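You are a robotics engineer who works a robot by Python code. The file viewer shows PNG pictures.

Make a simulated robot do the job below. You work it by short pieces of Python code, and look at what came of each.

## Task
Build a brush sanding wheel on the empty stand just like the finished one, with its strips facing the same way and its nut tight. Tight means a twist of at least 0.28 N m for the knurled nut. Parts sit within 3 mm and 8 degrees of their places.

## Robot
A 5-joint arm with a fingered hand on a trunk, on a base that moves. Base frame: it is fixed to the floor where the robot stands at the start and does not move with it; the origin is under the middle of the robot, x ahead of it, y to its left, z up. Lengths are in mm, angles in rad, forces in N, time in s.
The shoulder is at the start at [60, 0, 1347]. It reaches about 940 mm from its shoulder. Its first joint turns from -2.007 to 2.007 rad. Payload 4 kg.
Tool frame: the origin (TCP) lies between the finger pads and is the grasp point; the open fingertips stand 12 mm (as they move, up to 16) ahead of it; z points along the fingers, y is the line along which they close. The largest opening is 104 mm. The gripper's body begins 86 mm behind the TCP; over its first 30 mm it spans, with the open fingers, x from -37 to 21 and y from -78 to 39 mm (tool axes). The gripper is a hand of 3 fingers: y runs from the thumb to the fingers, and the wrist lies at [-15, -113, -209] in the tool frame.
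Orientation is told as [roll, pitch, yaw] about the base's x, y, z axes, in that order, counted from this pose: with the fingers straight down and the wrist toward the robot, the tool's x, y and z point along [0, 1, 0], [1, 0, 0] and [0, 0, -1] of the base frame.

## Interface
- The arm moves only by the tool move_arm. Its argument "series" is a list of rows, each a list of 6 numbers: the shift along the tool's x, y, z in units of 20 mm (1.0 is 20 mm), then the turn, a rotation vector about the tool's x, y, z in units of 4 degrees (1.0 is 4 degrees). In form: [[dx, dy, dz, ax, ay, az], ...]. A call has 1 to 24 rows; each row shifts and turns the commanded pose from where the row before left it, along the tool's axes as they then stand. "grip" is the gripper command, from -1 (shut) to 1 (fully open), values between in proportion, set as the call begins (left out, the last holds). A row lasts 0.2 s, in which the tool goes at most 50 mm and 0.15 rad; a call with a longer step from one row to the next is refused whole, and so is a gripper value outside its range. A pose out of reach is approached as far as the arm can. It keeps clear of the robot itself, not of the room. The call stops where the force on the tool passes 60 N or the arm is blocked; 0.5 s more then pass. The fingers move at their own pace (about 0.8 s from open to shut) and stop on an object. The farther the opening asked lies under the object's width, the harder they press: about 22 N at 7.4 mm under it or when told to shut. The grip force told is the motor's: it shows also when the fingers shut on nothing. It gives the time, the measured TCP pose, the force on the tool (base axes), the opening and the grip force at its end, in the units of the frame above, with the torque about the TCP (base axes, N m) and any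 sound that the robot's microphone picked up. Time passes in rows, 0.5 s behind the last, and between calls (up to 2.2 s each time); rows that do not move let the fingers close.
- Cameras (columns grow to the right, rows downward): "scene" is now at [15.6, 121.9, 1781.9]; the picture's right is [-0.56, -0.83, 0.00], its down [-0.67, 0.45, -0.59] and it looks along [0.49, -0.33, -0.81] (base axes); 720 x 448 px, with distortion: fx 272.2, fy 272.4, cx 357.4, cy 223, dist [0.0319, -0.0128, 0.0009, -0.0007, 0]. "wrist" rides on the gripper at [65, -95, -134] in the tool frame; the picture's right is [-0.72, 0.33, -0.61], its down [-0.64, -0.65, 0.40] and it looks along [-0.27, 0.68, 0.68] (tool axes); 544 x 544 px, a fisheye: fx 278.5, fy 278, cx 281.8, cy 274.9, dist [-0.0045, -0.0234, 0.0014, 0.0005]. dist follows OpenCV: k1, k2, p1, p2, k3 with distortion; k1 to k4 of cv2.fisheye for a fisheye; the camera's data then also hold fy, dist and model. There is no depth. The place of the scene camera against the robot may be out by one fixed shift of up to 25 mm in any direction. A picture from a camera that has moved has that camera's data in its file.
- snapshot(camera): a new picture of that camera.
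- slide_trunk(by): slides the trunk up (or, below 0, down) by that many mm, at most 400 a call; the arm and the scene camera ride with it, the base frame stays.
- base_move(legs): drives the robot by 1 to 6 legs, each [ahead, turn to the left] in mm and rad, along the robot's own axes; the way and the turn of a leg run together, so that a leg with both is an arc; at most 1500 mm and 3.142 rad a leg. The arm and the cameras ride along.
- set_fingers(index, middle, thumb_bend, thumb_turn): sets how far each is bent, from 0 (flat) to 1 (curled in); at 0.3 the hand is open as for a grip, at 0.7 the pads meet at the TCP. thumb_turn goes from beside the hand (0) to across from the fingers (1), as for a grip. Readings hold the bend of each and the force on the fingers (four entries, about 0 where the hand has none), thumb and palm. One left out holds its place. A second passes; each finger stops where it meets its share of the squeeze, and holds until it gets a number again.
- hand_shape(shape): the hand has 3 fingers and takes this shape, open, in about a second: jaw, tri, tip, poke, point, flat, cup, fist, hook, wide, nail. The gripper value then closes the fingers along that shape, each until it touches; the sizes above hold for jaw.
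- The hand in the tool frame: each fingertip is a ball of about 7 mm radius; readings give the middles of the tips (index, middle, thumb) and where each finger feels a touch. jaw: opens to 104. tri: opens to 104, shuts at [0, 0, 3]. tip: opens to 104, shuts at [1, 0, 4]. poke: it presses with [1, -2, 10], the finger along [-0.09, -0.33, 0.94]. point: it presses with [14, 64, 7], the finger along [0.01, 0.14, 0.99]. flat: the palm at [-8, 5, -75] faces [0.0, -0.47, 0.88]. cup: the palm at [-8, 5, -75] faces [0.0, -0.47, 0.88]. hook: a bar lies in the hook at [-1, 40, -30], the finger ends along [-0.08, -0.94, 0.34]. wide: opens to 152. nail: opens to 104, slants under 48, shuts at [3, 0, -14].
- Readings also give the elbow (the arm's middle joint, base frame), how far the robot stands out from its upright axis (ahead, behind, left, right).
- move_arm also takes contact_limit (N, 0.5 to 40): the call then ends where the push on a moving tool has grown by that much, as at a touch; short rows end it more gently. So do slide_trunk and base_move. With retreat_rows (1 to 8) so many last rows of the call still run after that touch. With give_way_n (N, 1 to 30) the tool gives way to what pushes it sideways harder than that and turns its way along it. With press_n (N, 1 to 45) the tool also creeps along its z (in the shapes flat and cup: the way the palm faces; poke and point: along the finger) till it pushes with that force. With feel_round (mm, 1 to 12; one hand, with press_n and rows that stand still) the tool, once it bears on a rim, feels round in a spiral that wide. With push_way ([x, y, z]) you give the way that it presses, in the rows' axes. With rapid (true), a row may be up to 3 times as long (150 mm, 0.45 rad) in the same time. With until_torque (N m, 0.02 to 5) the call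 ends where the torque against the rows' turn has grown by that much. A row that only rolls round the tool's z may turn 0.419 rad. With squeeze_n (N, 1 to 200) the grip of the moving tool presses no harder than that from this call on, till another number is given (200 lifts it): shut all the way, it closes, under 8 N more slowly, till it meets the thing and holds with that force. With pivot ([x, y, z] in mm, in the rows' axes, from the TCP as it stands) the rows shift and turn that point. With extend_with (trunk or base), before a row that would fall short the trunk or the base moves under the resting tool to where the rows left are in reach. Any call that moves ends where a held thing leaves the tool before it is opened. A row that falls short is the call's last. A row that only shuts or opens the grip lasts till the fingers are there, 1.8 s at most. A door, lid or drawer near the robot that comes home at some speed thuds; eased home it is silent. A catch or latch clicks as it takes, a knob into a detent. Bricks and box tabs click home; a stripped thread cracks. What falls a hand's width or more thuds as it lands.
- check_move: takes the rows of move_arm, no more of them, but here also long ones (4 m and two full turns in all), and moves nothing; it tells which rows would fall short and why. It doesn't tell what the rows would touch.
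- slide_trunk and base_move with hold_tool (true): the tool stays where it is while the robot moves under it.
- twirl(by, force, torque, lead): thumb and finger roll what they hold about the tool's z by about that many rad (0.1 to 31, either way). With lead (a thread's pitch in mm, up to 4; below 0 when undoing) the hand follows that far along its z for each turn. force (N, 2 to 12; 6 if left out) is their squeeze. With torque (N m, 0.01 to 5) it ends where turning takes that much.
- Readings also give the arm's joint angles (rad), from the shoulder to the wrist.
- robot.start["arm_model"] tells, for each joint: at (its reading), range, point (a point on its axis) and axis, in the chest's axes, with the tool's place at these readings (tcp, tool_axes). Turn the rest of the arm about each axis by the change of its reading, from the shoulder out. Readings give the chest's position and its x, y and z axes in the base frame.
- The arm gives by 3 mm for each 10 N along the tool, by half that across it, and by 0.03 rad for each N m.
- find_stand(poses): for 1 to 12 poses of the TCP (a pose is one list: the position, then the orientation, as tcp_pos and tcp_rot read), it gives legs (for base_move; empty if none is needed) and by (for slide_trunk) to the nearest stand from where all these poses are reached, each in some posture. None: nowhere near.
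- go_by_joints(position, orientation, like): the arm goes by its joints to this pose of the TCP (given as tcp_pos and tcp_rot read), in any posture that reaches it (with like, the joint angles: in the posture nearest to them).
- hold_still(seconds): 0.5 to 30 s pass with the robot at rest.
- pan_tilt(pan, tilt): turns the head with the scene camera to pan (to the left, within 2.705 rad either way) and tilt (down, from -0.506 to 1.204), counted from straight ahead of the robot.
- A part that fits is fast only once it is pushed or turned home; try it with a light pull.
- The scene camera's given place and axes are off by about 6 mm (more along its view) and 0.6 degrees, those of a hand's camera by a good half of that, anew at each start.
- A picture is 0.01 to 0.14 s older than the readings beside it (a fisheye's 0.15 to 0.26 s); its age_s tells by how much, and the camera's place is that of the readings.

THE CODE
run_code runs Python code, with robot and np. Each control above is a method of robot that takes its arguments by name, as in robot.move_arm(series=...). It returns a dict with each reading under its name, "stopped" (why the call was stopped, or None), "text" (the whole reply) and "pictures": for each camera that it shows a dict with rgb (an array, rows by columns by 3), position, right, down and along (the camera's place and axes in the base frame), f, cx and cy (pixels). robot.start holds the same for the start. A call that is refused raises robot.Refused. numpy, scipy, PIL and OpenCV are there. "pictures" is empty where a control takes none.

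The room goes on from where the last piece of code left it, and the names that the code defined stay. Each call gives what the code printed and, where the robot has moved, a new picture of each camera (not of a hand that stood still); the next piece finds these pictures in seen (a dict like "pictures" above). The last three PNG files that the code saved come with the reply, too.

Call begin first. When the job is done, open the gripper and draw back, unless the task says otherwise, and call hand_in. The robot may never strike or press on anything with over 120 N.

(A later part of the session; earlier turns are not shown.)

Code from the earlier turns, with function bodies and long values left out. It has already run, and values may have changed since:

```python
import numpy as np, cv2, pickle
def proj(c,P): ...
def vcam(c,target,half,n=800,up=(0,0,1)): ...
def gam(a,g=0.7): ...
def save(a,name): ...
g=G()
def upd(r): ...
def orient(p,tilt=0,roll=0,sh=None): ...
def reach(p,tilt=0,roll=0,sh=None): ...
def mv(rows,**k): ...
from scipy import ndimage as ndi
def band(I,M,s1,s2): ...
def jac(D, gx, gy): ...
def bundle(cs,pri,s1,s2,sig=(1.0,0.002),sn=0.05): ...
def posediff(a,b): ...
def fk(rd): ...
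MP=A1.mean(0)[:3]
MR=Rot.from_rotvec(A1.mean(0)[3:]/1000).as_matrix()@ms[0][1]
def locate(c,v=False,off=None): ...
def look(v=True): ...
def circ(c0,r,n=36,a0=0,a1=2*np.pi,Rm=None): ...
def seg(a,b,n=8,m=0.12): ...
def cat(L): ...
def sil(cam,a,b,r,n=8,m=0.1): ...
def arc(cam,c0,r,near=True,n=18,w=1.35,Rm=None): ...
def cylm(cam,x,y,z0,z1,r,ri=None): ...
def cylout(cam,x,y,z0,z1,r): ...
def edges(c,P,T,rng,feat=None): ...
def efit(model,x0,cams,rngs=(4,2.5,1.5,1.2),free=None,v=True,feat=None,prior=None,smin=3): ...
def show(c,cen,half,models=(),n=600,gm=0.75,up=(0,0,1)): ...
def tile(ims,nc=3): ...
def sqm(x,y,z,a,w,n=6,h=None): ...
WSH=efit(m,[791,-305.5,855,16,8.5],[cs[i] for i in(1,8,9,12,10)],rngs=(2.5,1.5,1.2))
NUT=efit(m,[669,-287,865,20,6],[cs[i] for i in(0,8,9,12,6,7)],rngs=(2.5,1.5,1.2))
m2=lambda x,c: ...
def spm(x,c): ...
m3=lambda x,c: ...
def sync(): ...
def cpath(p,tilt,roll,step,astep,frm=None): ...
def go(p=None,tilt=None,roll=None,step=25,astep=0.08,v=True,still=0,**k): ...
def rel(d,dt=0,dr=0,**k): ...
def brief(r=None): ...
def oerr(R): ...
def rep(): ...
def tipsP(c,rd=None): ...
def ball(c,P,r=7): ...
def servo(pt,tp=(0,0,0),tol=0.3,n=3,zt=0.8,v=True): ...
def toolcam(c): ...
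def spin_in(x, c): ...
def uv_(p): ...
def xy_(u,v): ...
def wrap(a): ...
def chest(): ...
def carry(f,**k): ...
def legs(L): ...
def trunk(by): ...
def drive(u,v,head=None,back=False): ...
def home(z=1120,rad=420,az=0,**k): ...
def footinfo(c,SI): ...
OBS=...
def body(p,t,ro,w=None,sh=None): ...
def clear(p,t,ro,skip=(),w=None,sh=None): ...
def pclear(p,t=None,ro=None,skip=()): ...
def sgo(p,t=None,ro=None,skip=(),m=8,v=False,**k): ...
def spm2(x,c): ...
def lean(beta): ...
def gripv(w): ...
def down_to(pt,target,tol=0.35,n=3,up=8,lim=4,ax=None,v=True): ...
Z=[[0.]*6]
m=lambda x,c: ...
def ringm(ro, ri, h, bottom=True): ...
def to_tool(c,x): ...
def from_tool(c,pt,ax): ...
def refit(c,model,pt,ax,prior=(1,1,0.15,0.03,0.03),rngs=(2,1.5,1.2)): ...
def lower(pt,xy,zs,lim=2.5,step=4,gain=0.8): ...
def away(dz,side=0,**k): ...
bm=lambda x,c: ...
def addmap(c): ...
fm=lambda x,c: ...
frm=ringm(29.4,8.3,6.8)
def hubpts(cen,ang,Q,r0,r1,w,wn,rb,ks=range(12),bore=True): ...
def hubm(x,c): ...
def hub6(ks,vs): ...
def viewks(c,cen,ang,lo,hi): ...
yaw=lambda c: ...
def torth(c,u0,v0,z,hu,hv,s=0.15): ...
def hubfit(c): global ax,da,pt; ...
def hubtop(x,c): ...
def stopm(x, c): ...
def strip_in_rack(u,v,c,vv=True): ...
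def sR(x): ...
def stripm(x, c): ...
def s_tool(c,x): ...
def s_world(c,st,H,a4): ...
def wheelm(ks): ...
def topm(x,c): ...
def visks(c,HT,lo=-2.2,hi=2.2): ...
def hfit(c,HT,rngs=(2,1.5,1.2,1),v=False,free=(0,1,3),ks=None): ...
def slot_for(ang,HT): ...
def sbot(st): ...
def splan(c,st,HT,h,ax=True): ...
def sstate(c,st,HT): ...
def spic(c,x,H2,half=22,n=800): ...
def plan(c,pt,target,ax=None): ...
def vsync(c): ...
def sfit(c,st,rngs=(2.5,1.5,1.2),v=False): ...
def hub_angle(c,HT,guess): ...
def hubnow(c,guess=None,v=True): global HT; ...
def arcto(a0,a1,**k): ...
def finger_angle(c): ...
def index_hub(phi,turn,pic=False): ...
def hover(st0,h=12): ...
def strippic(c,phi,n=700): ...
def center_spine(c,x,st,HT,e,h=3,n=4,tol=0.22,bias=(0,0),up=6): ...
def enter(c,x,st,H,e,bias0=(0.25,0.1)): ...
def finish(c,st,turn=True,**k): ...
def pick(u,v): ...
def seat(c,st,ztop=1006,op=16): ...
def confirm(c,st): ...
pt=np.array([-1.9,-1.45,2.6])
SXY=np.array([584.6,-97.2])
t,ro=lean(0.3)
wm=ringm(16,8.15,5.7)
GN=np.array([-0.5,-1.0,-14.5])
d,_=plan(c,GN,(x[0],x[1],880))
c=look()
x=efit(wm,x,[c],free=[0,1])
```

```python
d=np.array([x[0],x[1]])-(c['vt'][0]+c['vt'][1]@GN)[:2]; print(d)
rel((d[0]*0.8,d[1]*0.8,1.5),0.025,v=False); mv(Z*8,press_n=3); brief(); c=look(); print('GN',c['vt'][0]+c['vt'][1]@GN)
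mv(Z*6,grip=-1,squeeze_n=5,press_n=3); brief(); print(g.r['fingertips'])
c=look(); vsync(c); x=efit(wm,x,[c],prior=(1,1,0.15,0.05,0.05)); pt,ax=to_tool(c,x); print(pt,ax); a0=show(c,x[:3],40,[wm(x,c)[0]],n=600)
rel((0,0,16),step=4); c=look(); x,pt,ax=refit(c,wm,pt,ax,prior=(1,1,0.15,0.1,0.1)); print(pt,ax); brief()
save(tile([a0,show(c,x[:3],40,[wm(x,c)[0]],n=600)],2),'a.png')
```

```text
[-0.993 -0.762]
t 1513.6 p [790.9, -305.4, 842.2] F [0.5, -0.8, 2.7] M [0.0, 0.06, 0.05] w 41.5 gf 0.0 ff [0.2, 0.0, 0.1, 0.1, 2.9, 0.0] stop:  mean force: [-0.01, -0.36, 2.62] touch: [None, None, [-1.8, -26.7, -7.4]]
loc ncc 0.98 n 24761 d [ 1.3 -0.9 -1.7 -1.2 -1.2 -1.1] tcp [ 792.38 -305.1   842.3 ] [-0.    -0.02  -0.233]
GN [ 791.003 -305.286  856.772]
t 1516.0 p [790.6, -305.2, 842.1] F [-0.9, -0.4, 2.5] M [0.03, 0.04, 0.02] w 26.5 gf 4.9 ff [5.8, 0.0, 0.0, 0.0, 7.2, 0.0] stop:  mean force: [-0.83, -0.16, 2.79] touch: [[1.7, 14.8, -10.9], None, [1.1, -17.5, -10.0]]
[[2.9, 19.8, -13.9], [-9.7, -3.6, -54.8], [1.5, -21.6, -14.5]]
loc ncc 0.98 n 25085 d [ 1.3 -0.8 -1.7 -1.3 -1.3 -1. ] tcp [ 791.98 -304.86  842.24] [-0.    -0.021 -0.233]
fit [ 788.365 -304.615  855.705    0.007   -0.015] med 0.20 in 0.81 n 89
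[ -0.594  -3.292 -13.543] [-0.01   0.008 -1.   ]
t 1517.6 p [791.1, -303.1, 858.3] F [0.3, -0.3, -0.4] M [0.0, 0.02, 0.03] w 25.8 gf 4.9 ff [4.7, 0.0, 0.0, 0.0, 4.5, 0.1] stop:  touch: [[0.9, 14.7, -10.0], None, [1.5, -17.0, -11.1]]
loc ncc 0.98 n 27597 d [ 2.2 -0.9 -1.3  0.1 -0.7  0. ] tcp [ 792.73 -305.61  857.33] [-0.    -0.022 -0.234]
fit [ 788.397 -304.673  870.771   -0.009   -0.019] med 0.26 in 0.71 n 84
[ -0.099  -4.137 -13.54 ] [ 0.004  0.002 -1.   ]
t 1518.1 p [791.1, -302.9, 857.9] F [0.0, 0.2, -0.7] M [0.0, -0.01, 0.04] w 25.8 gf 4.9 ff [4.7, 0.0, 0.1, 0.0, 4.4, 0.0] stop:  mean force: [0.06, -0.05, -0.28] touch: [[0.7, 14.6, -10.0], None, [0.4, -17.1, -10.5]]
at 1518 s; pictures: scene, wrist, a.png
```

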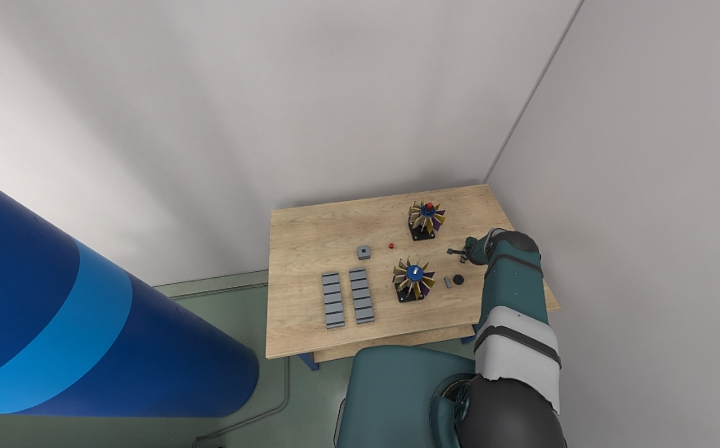

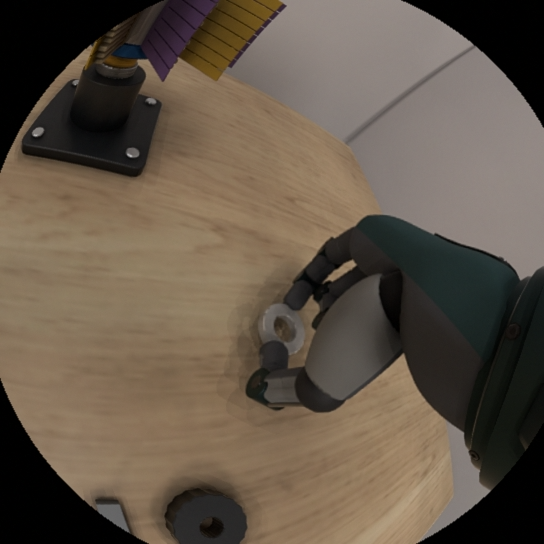

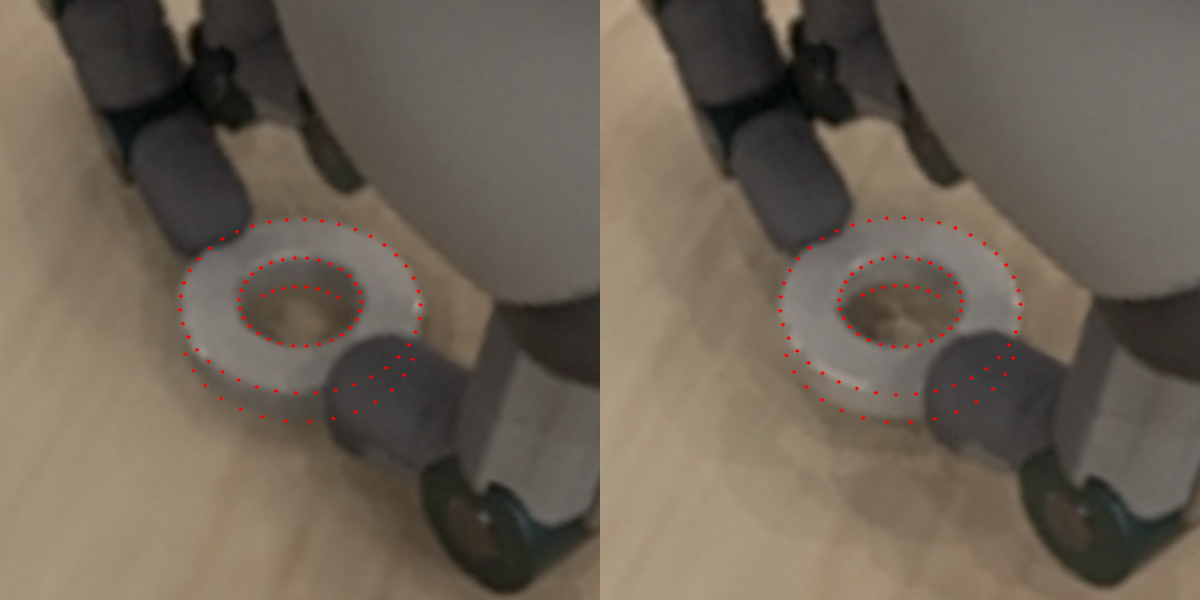

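```python
ims=[]
for i in range(2):
    upd(robot.hold_still(seconds=6)); c=look(False); x,p_,a_=refit(c,wm,pt,ax,prior=(1,1,0.15,0.1,0.1)); print(p_,a_); brief(); ims.append(show(c,c['vt'][0]+c['vt'][1]@pt,40,[wm(x,c)[0]],n=600))
save(tile(ims,2),'a.png')
```

```text
fit [ 788.351 -304.655  870.647   -0.012   -0.011] med 0.21 in 0.73 n 86
[ -0.092  -4.1   -13.535] [ 0.009  0.008 -1.   ]
t 1524.6 p [791.1, -302.9, 857.8] F [-0.2, 0.6, 0.2] M [-0.01, 0.01, -0.01] w 25.8 gf 4.6 ff [4.6, 0.0, 0.0, 0.0, 4.4, 0.0] stop:  mean force: [-0.06, -0.18, -0.01] touch: [[0.9, 15.2, -9.9], None, [1.6, -17.8, -11.0]]
fit [ 788.377 -304.654  870.631   -0.01    -0.007] med 0.23 in 0.69 n 87
[ -0.086  -4.073 -13.528] [ 0.008  0.012 -1.   ]
t 1531.1 p [791.1, -302.9, 857.8] F [0.6, -0.3, 0.1] M [0.03, -0.01, -0.01] w 25.8 gf 4.7 ff [4.7, 0.0, 0.0, 0.0, 4.5, 0.1] stop:  mean force: [0.24, 0.01, -0.46] touch: [[0.8, 15.5, -10.1], None, [0.6, -16.9, -11.1]]
at 1531 s; pictures: scene, wrist, a.png
```

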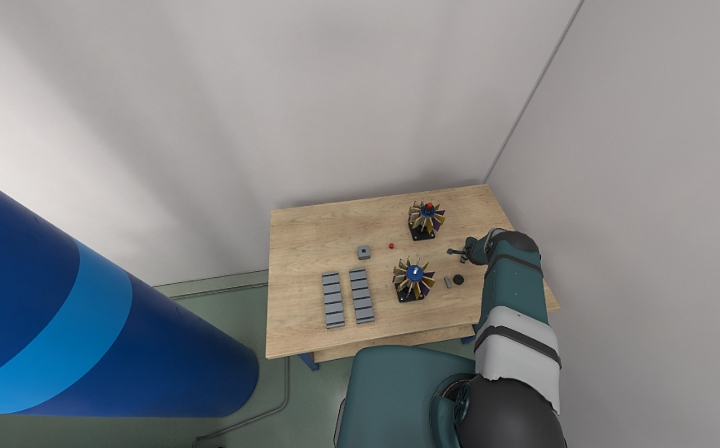

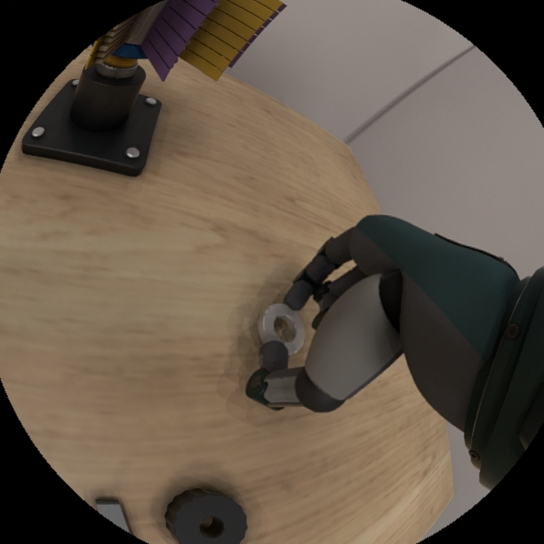

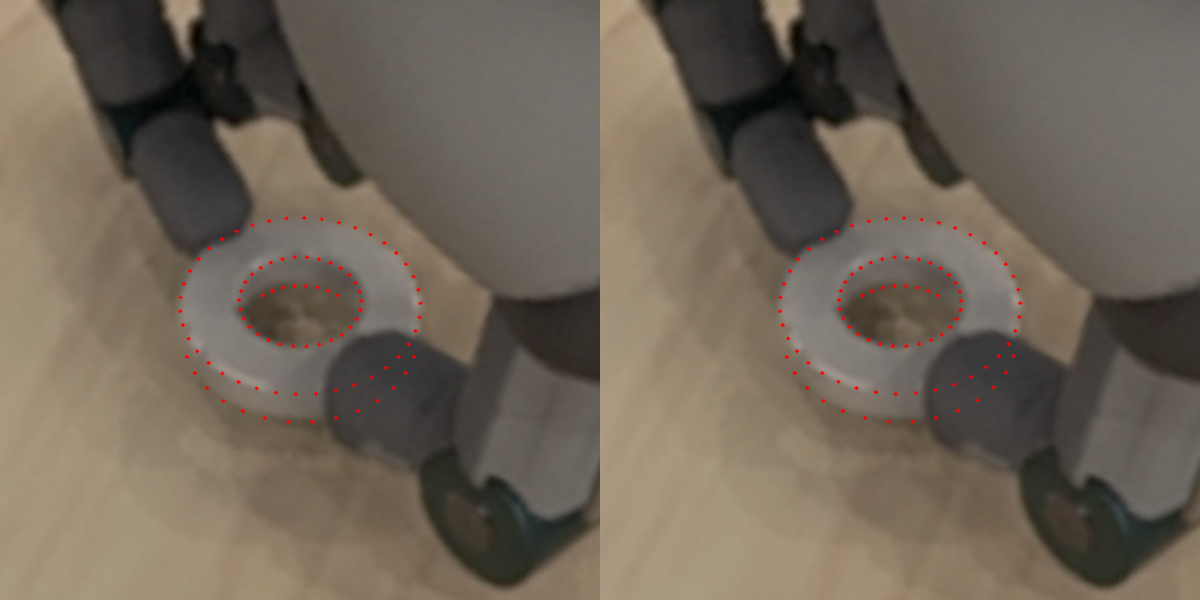

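```python
pt,ax=p_,np.array([0.003,0.012,-1.0])
r=sgo((730,-260,1045),step=12); assert not r['stopped']
r=sgo((588,-97,1045),step=12,m=-5); assert not r['stopped']
c=look(); x,pt,a_=refit(c,wm,pt,ax,prior=(1,1,0.15,0.1,0.1)); print(pt,a_); brief()
c=down_to(pt,np.r_[SXY,1043],ax=ax,tol=0.5,lim=2); x,pt,a_=refit(c,wm,pt,ax,prior=(1,1,0.15,0.1,0.1)); print(pt,a_)
save(show(c,x[:3],40,[wm(x,c)[0],circ((584.6,-97.2,1033.4),6)[0]],n=800),'a.png')
```

```text
loc ncc 0.98 n 21448 d [ 0.4  0.4 -1.  -1.3 -0.   0.7] tcp [ 585.49  -94.5  1043.04] [ 0.    -0.027  0.152]
fit [ 582.676  -95.415 1053.91     0.004   -0.043] med 0.27 in 0.66 n 85
[ -0.472  -2.625 -10.949] [ 0.003 -0.016 -1.   ]
t 1540.2 p [585.1, -93.9, 1042.6] F [0.3, 0.4, 0.4] M [-0.01, 0.0, 0.0] w 25.9 gf 4.9 ff [4.6, 0.0, 0.0, 0.2, 4.7, 0.0] stop:  mean force: [0.3, 0.04, 0.29] touch: [[0.9, 15.5, -9.1], None, [-0.2, -16.6, -8.0]]
  err [0.98 0.44 0.02] ncc 0.98
  err [-1.08 -0.43 -0.5 ] ncc 0.98
  err [ 0.68 -0.22  0.24] ncc 0.98
fit [ 583.613  -96.971 1042.751    0.028   -0.058] med 0.23 in 0.73 n 89
[ -0.414  -2.924 -10.942] [-0.018 -0.051 -0.999]
at 1547 s; pictures: scene, wrist, a.png
```

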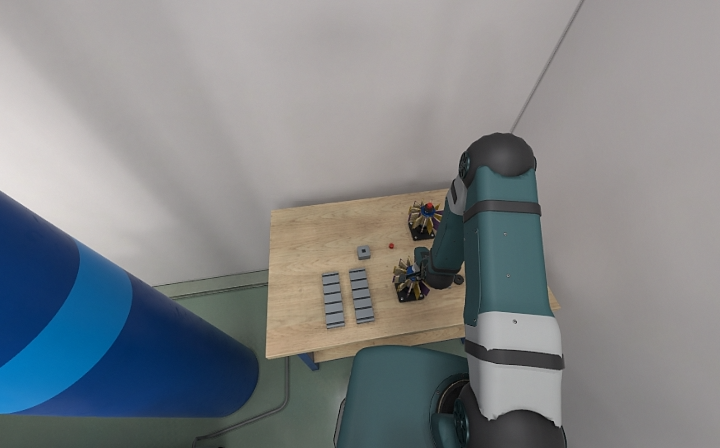

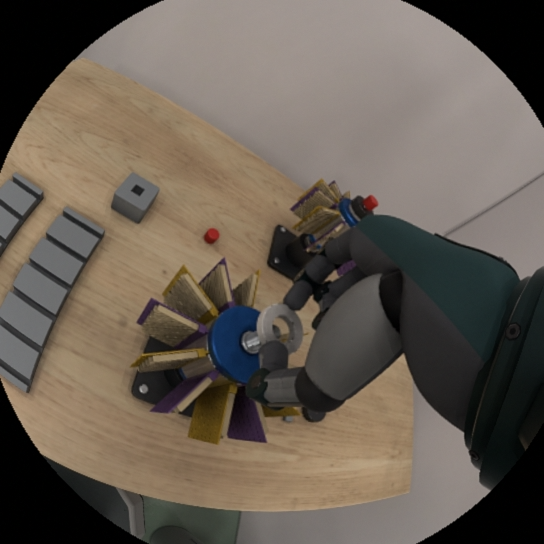

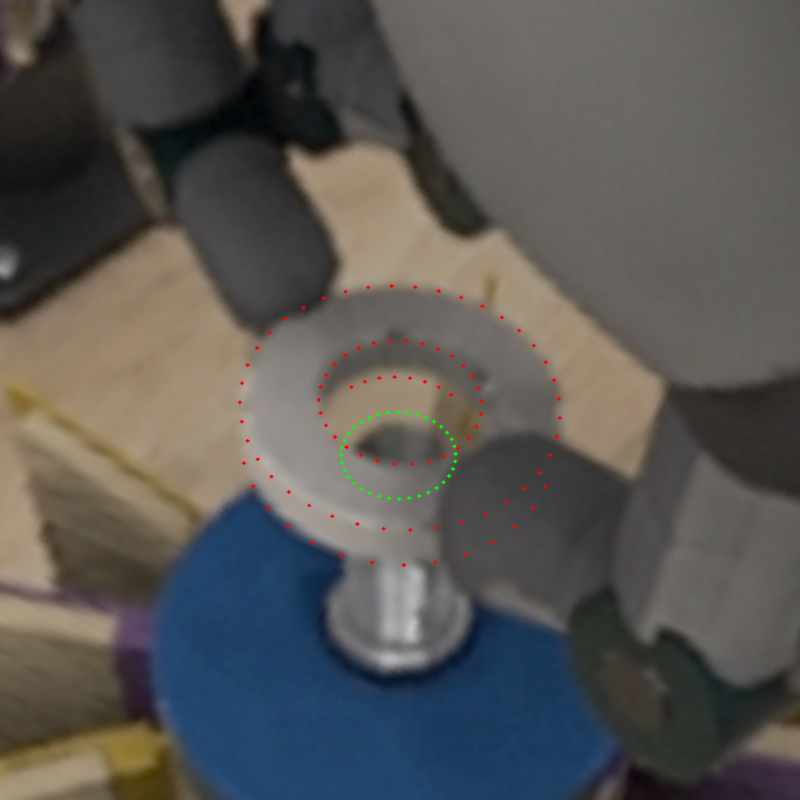

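```python
pt=np.array([-0.4,-3.0,-11.3])
c=lower(pt,SXY,[1033,1024,1016],lim=1.5,step=3); x,p_,a_=refit(c,wm,pt,ax,prior=(1,1,0.15,0.1,0.1)); print(p_,a_); brief()
save(show(c,x[:3],40,[wm(x,c)[0],circ((584.6,-97.2,1033.4),6)[0]],n=800),'a.png')
```

```text
at [ 584.6   -97.29 1033.34] F [-0.4, 0.4, -0.5] w 25.9 [4.6, 0.0, 0.1, 0.1, 4.8, 0.0]
  at [ 585.16  -97.76 1023.78] F [-0.7, 0.5, -0.4] w 25.9 [4.5, 0.0, 0.0, 0.0, 4.8, 0.0]
  at [ 585.54  -96.86 1016.05] F [0.5, 0.4, 0.0] w 25.9 [4.6, 0.0, 0.0, 0.0, 4.8, 0.0]
fit [ 585.242  -96.968 1016.114    0.024   -0.084] med 0.27 in 0.72 n 85
[ -0.466  -3.306 -11.368] [-0.01  -0.077 -0.997]
t 1552.0 p [588.5, -97.5, 1005.6] F [0.5, 0.4, 0.0] M [0.0, 0.0, 0.02] w 25.9 gf 5.6 ff [4.6, 0.0, 0.0, 0.0, 4.8, 0.0] stop:  mean force: [-0.28, 0.27, 0.06] touch: [[1.5, 15.2, -9.4], None, [0.2, -17.2, -7.7]]
at 1552 s; pictures: scene, wrist, a.png
```

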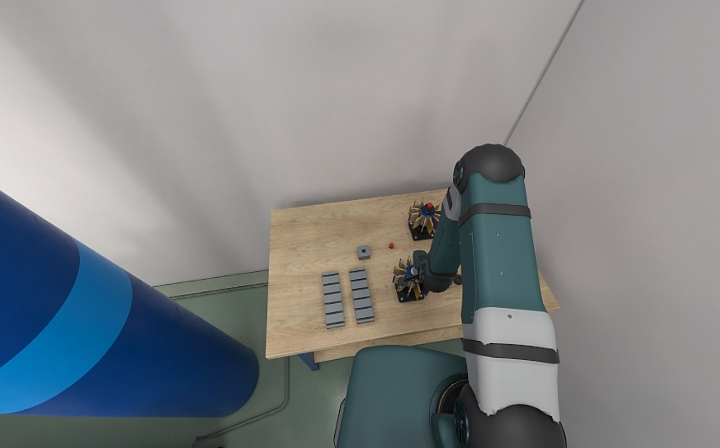

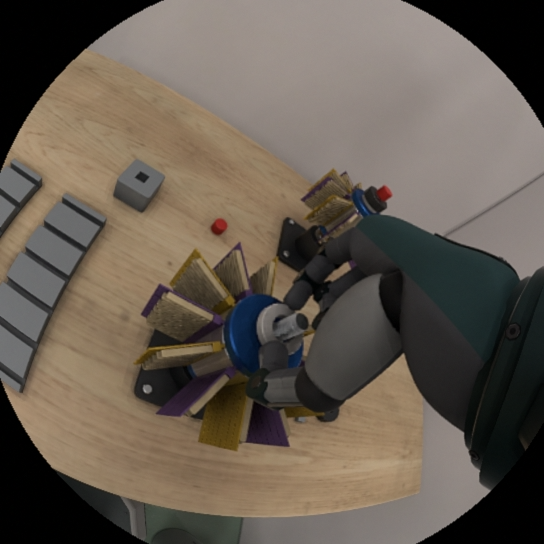

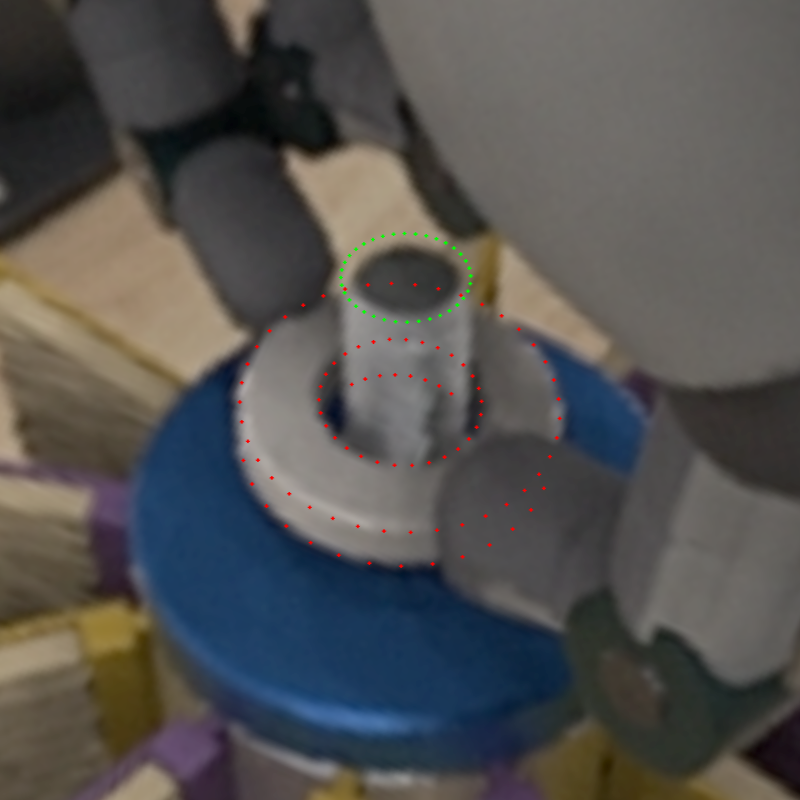

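```python
pt=p_
c=lower(pt,SXY,[1012,1009,1006],lim=1.5,step=1); x,p_,a_=refit(c,wm,pt,ax,prior=(1,1,1,0.1,0.1)); print(p_,a_); brief()
save(show(c,x[:3],40,[wm(x,c)[0],circ((584.6,-97.2,1033.4),6)[0]],n=800),'a.png')
```

```text
at [ 584.22  -97.07 1012.67] F [0.1, 0.3, 1.0] w 25.9 [4.6, 0.1, 0.0, 0.0, 4.9, 0.1]
t 1555.8 p [588.2, -97.4, 998.4] F [-0.4, -1.1, 2.4] M [0.0, 0.04, 0.01] w 27.0 gf 3.5 ff [4.3, 2.0, 0.0, 0.1, 4.5, 0.0] stop: stopped in row 6: the force on the tool changed by as much as was aske mean force: [-0.37, -0.31, 1.01] touch: [[1.4, 15.5, -10.4], [-3.7, 1.1, -32.4], [-0.5, -17.0, -8.1]]
  at [ 584.68  -97.34 1010.17] F [-0.9, -1.1, 2.4] w 27.0 [4.2, 2.0, 0.0, 0.0, 4.5, 0.1]
fit [ 583.249  -96.631 1012.523    0.026   -0.011] med 0.22 in 0.73 n 86
[  0.445  -4.597 -13.733] [-0.023 -0.005 -1.   ]
t 1556.3 p [588.2, -97.3, 998.4] F [-0.9, -1.1, 2.4] M [0.03, 0.0, 0.02] w 27.0 gf 5.3 ff [4.2, 2.0, 0.0, 0.0, 4.5, 0.1] stop:  mean force: [-0.16, -1.36, 2.02] touch: [[1.2, 15.5, -9.5], [-4.5, 0.8, -31.6], [-0.1, -16.4, -8.0]]
at 1556 s; pictures: scene, wrist, a.png
```

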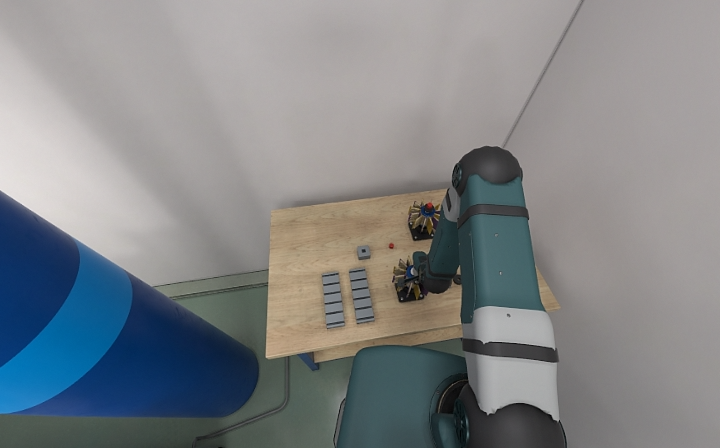

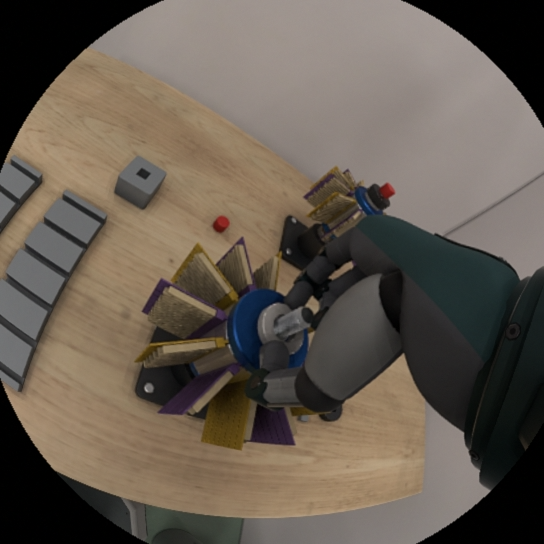

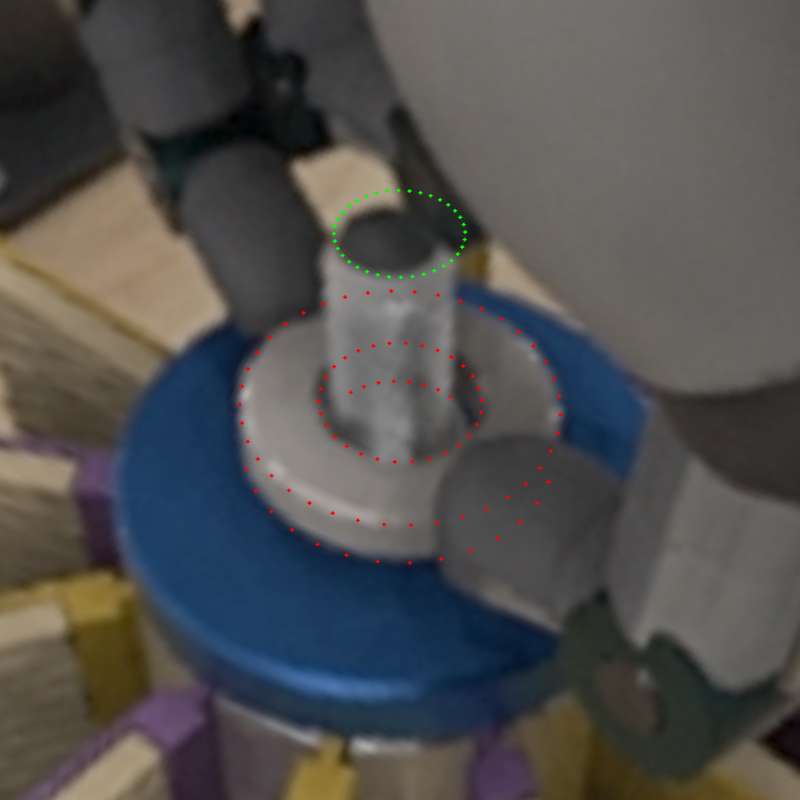

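```python
rel((0,0,1.2),v=True); mv(Z*4,grip=gripv(36)); brief(); rel((0,0,45),step=8,contact_limit=3); 
upd(robot.hand_shape(shape='tip')); mv(Z*2,grip=gripv(60))
sgo((625,-150,1050),0,0,m=0); c=look()
x=efit(wm,[584.6,-97.2,1007.5,0,0],[c],free=[0,1,2]); 
save(tile([show(c,x[:3],45,[wm(x,c)[0]],n=800),show(c,x[:3],45,n=800)],2),'a.png')
```

```text
t 1557.2 p [589.6, -96.1, 1001.0] F [-1.1, -0.4, 1.4] M [0.04, -0.01, -0.03] w 27.3 gf 3.3 ff [3.0, 1.4, 0.0, 0.0, 3.2, 0.1] stop:  touch: [[1.2, 14.0, -9.5], [-3.8, 0.9, -30.6], [-0.4, -16.9, -9.3]]
t 1558.5 p [589.8, -96.0, 1000.9] F [-0.6, -1.3, 1.5] M [0.04, 0.02, 0.0] w 33.9 gf 0.0 ff [0.1, 1.7, 0.0, 0.0, 0.0, 0.0] stop:  mean force: [-0.13, -0.63, 1.15] touch: [None, [-3.8, 1.1, -32.4], None]
t 1561.3 p [588.4, -97.9, 1044.7] F [0.0, 0.8, 0.3] M [-0.05, 0.01, 0.04] w 35.7 gf 0.1 ff [0.1, 0.0, 0.1, 0.1, 0.0, 0.1] stop: 
loc ncc 0.98 n 22493 d [ 0.2  0.9 -1.7  0.4 -1.2 -0.1] tcp [ 624.17 -148.32 1049.67] [-0.004 -0.001  0.029]
fit [ 583.116  -96.781 1012.306    0.       0.   ] med 0.24 in 0.64 n 81
at 1566 s; pictures: scene, wrist, a.png
```

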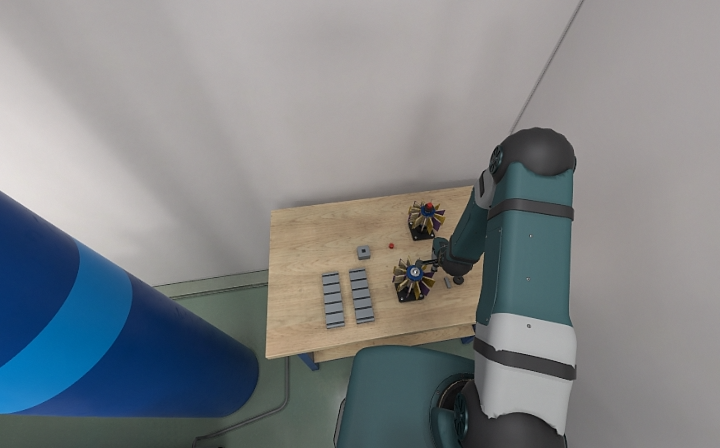

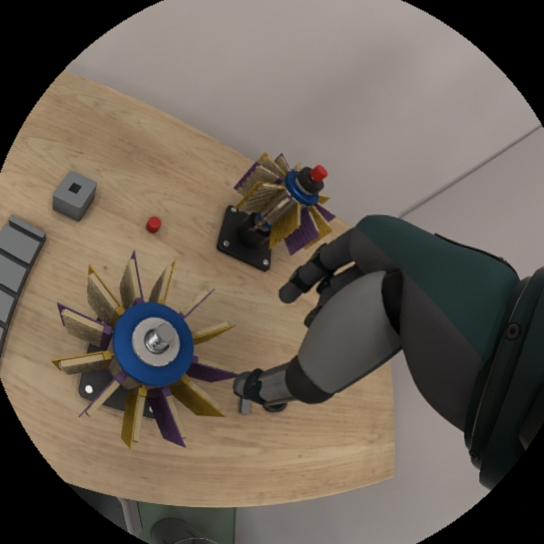

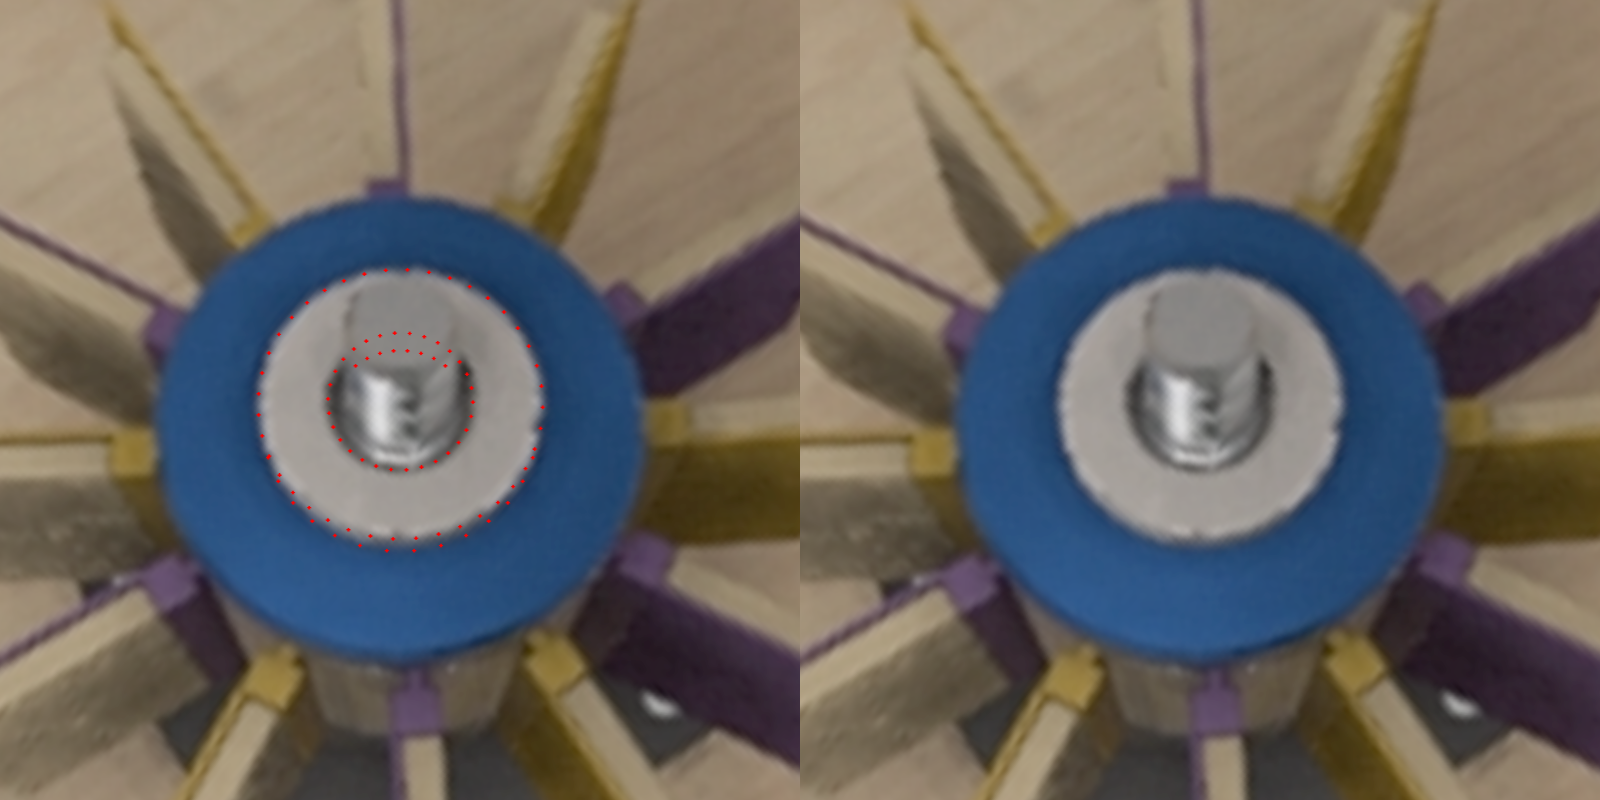

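```python
def camat(p,t,ro):
    R=orient(p,t,ro); M=R@MR; d=dict(c); d.update(position=np.array(p)+R@MP,right=M[:,0],down=M[:,1],along=M[:,2]); return d
def sideviews(T,zr=(1020,1045),dr=(130,260),N=6000,seed=0,m=22):
    rs=np.random.RandomState(seed); out=[]
    for i in range(N):
        p=np.r_[T[0]+rs.uniform(-200,150),T[1]+rs.uniform(-260,120),rs.uniform(890,1060)]; t=rs.uniform(0,0.9); ro=rs.uniform(-0.9,0.5)
        if not 295<reach(p,t,ro)[0]<680: continue
        d=camat(p,t,ro); D=np.linalg.norm(d['position']-T)
        if not(zr[0]<d['position'][2]<zr[1] and dr[0]<D<dr[1]): continue
        u=proj(d,T)[0]
        if np.hypot(*(u-[282,275]))>205 or (u[0]>250 and u[1]>170): continue
        cl=clear(p,t,ro)
        if cl[0]<m: continue
        out.append((D,p,t,ro,d['position'],u,cl))
    out.sort(key=lambda o:o[0]); return out
V=sideviews(np.array([584.6,-97.2,1008]),N=15000)
for o in V[:8]: print(round(o[0]),o[1].round(),round(o[2],2),round(o[3],2),o[4].round(),o[5].round(),o[6])
```

```text
131 [ 629. -187. 1051.] 0.82 -0.51 [ 461. -126. 1041.] [137. 210.] (np.float64(32.73280793117685), 'thumb', 'wheel')
135 [ 617. -218. 1034.] 0.86 -0.24 [ 458. -136. 1033.] [105. 187.] (np.float64(38.29787549662153), 'thumb', 'wheel')
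137 [ 616. -208. 1016.] 0.77 -0.38 [ 453. -134. 1023.] [167. 165.] (np.float64(29.320791631186403), 'thumb', 'wheel')
143 [ 611. -191. 1042.] 0.87 -0.36 [ 446. -122. 1032.] [142. 219.] (np.float64(22.236966762847423), 'thumb', 'wheel')
156 [ 578. -217.  965.] 0.59 0.06 [ 434. -131. 1027.] [155. 151.] (np.float64(31.1031965481521), 'thumb', 'wheel')
160 [ 601. -189. 1038.] 0.73 -0.67 [ 431. -134. 1034.] [195. 189.] (np.float64(31.26691199339365), 'thumb', 'wheel')
163 [ 534. -202.  916.] 0.27 0.3 [ 427. -125. 1037.] [174. 103.] (np.float64(29.547130311041755), 'fing', 'wheel')
164 [ 595. -205. 1054.] 0.83 -0.61 [ 429. -141. 1037.] [156. 174.] (np.float64(49.71393784776027), 'thumb', 'wheel')
at 1566 s; pictures: none, as the robot has not moved
```

```python
sgo((630,-225,1060),0,0,m=0); PV=((617,-218,1034),0.8,-0.3); sgo(*PV,contact_limit=4); c=look()
def stackpic(c,xy,zc=1005,half=45,n=800):
    v=vcam(c,(xy[0],xy[1],zc),half,n); a=np.ascontiguousarray(gam(v['rgb'],0.75))
    d=c['position'][:2]-np.array(xy[:2]); d/=np.linalg.norm(d); s=np.array([-d[1],d[0]])
    for z in range(int(zc-half)//5*5+5,int(zc+half),5):
        for sg in (1,-1):
            u=proj(v,[[*(np.array(xy[:2])+sg*s*(half-6)),z],[*(np.array(xy[:2])+sg*s*(half-2)),z]]).round().astype(int); cv2.line(a,tuple(u[0]),tuple(u[1]),(255,0,0),1)
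            if sg==-1: cv2.putText(a,str(z),(int(u[:,0].min()),int(u[0,1])-3),0,0.4,(255,0,0),1)
    return a
save(tile([stackpic(c,SXY),stackpic(c,(876.8,-117.5))],2),'a.png')
```

```text
loc ncc 0.99 n 3933 d [-0.8  0.   0.7 -1.1 -1.1 -1. ] tcp [ 617.52 -216.26 1035.55] [-0.421 -0.755  0.228]
at 1570 s; pictures: scene, wrist, a.png
```

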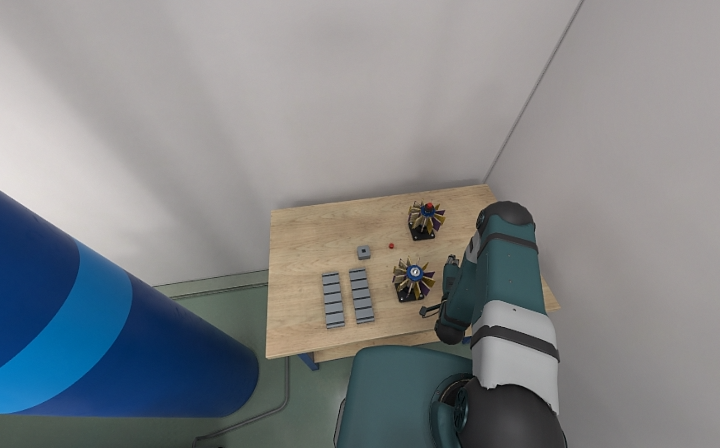

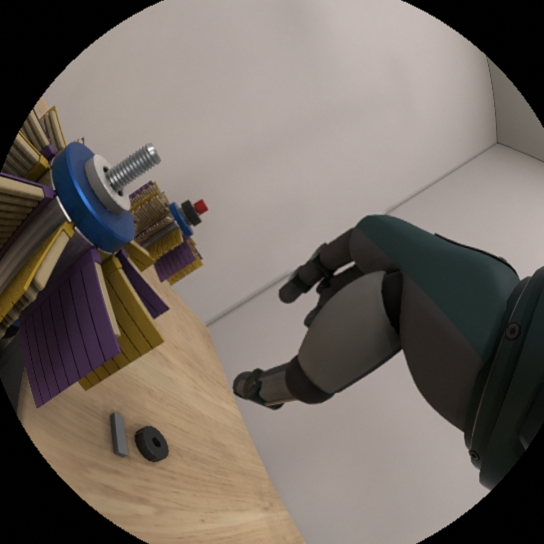

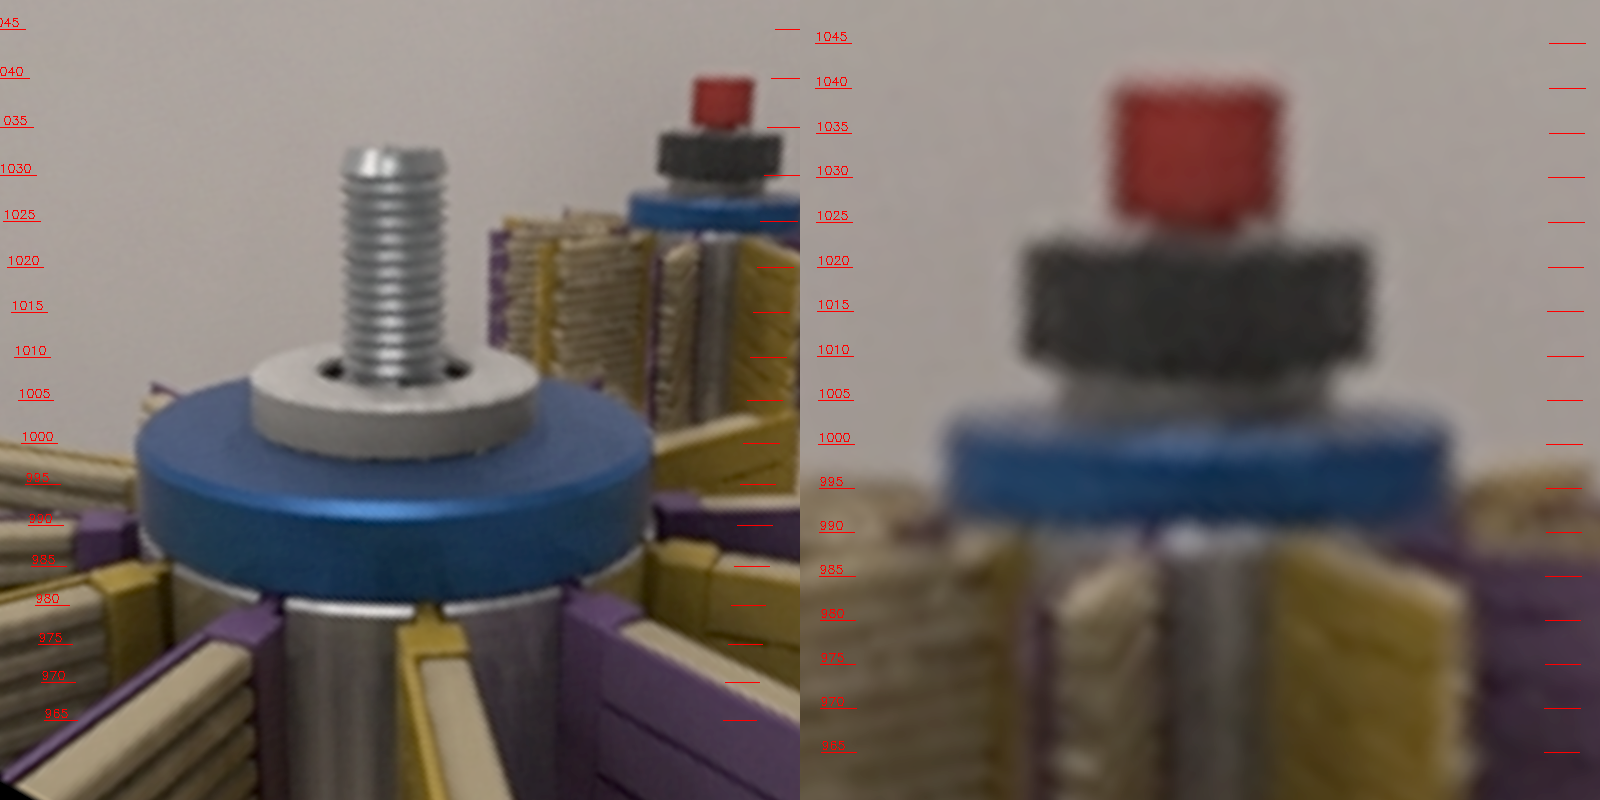

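```python
d=c['position'][:2]-SXY; d/=np.linalg.norm(d); s_=np.array([-d[1],d[0]]); zz=np.arange(1010,1030,0.02)
for o in(-5.6,-3,0,3,5.6):
    P=np.c_[np.tile(SXY+s_*o+d*np.sqrt(max(5.6**2-o*o,0)),(len(zz),1)),zz]; q=proj(c,P).astype(np.float32)
    pr=cv2.remap(c['rgb'].astype(np.float32).mean(2),q[None,:,0],q[None,:,1],cv2.INTER_CUBIC)[0]; pr-=ndi.gaussian_filter1d(pr,80)
    ps=np.arange(1.2,2.6,0.005); A=[(pr*np.hanning(len(pr))*np.exp(2j*np.pi*(zz-1020)/p)).sum() for p in ps]; k=np.argmax(np.abs(A)); print(o,ps[k].round(3),np.angle(A[k]).round(2))
a0=show(c,(584.6,-97.2,1021),16,n=600); a1=show(c,NUT[:3],30,n=600)
sgo((640,-250,1050),0,0,m=0); sgo((NUT[0],NUT[1],905),0,0,step=18); mv(Z*2,grip=gripv(56)); c=look()
nm=ringm(19.7,6.05,14); x=efit(nm,[NUT[0],NUT[1],864,0,0],[c],free=[0,1])
save(tile([a0,a1,show(c,x[:3],40,[nm(x,c)[0]],n=600)],3),'a.png')
```

```text
-5.6 1.9 0.53
-3 1.755 0.75
0 1.745 1.16
3 1.745 1.96
5.6 1.745 2.86
loc ncc 0.98 n 36588 d [ 0.5 -0.4 -0.1 -0.4 -1.   1.2] tcp [ 669.83 -287.45  905.45] [-0.006  0.001 -0.247]
fit [ 667.538 -286.364  864.       0.       0.   ] med 0.44 in 0.56 n 89
at 1577 s; pictures: scene, wrist, a.png
```

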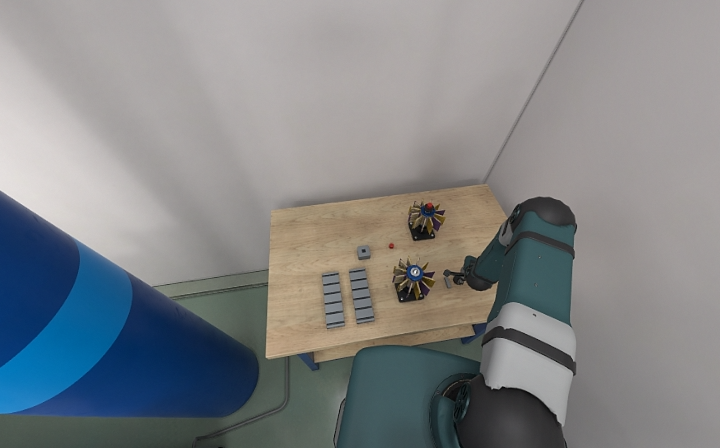

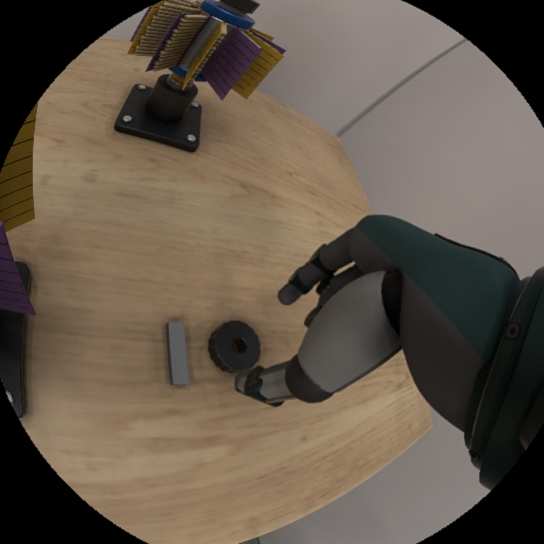

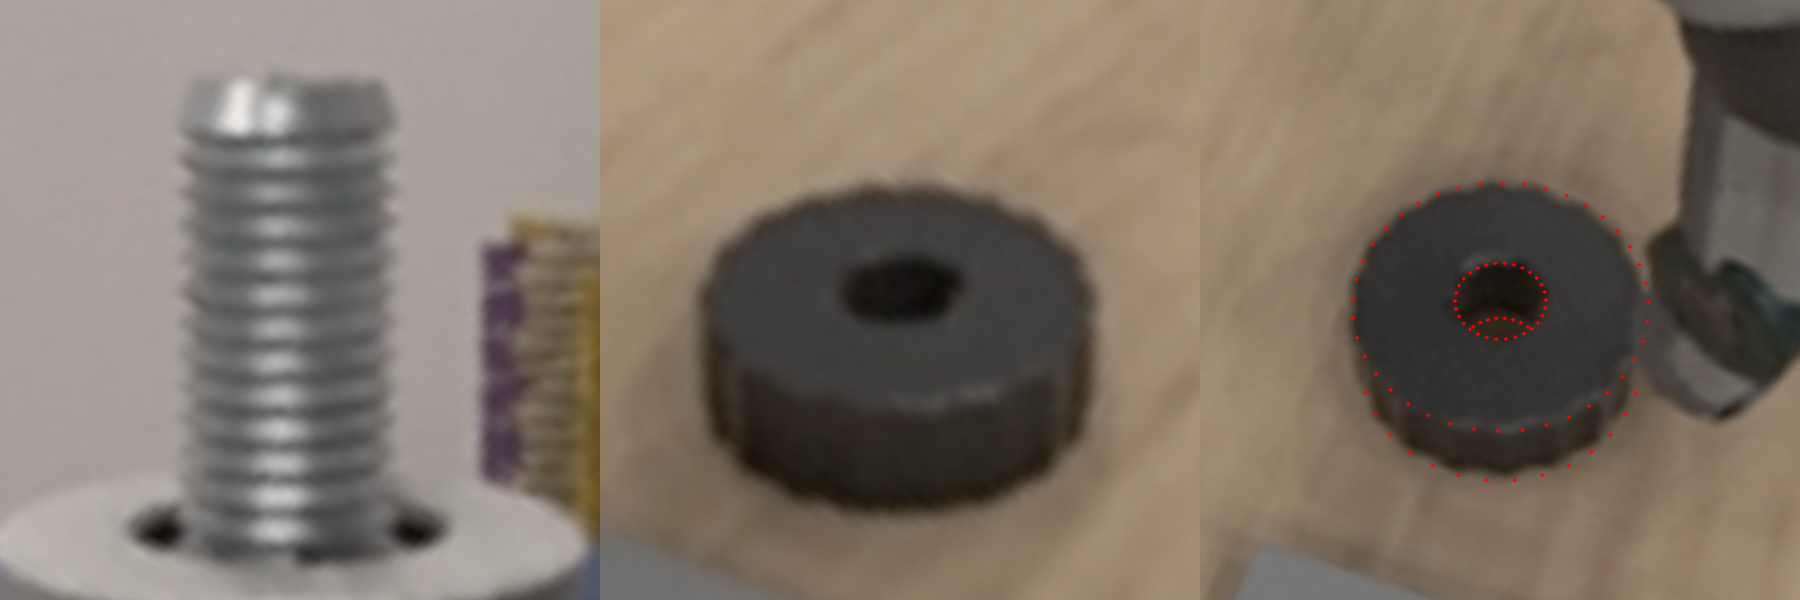

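```python
cs=[c_ for c_ in g.log[436:] if 'vt' in c_ and np.linalg.norm(c_['position']-NUT[:3])<270 and (lambda u:np.hypot(*(u-[282,275]))<235 and u[0]<240)(proj(c_,NUT[:3])[0])]
print([(c_['rd']['time_s'],round(np.linalg.norm(c_['position']-NUT[:3]))) for c_ in cs])
def nutm(x,c):
    t=np.array(x[:3]); b=np.r_[x[:2],850.3]
    return cat([arc(c,t,x[3],False,24,1.5),circ(t,x[4],24),arc(c,b,x[3],True,20,1.3),arc(c,b,x[4],False,6,0.5)])
xn=efit(nutm,[668,-286.5,863.5,19.5,6],cs)
save(tile([show(c_,xn[:3],30,[nutm(xn,c_)[0]],n=450) for c_ in cs[:8]],4),'a.png')
```

```text
[(1392.6, 249), (1576.7, 213)]
fit [ 667.84  -286.097  864.272   19.311    6.323] med 0.30 in 0.67 n 148
at 1577 s; pictures: a.png
```

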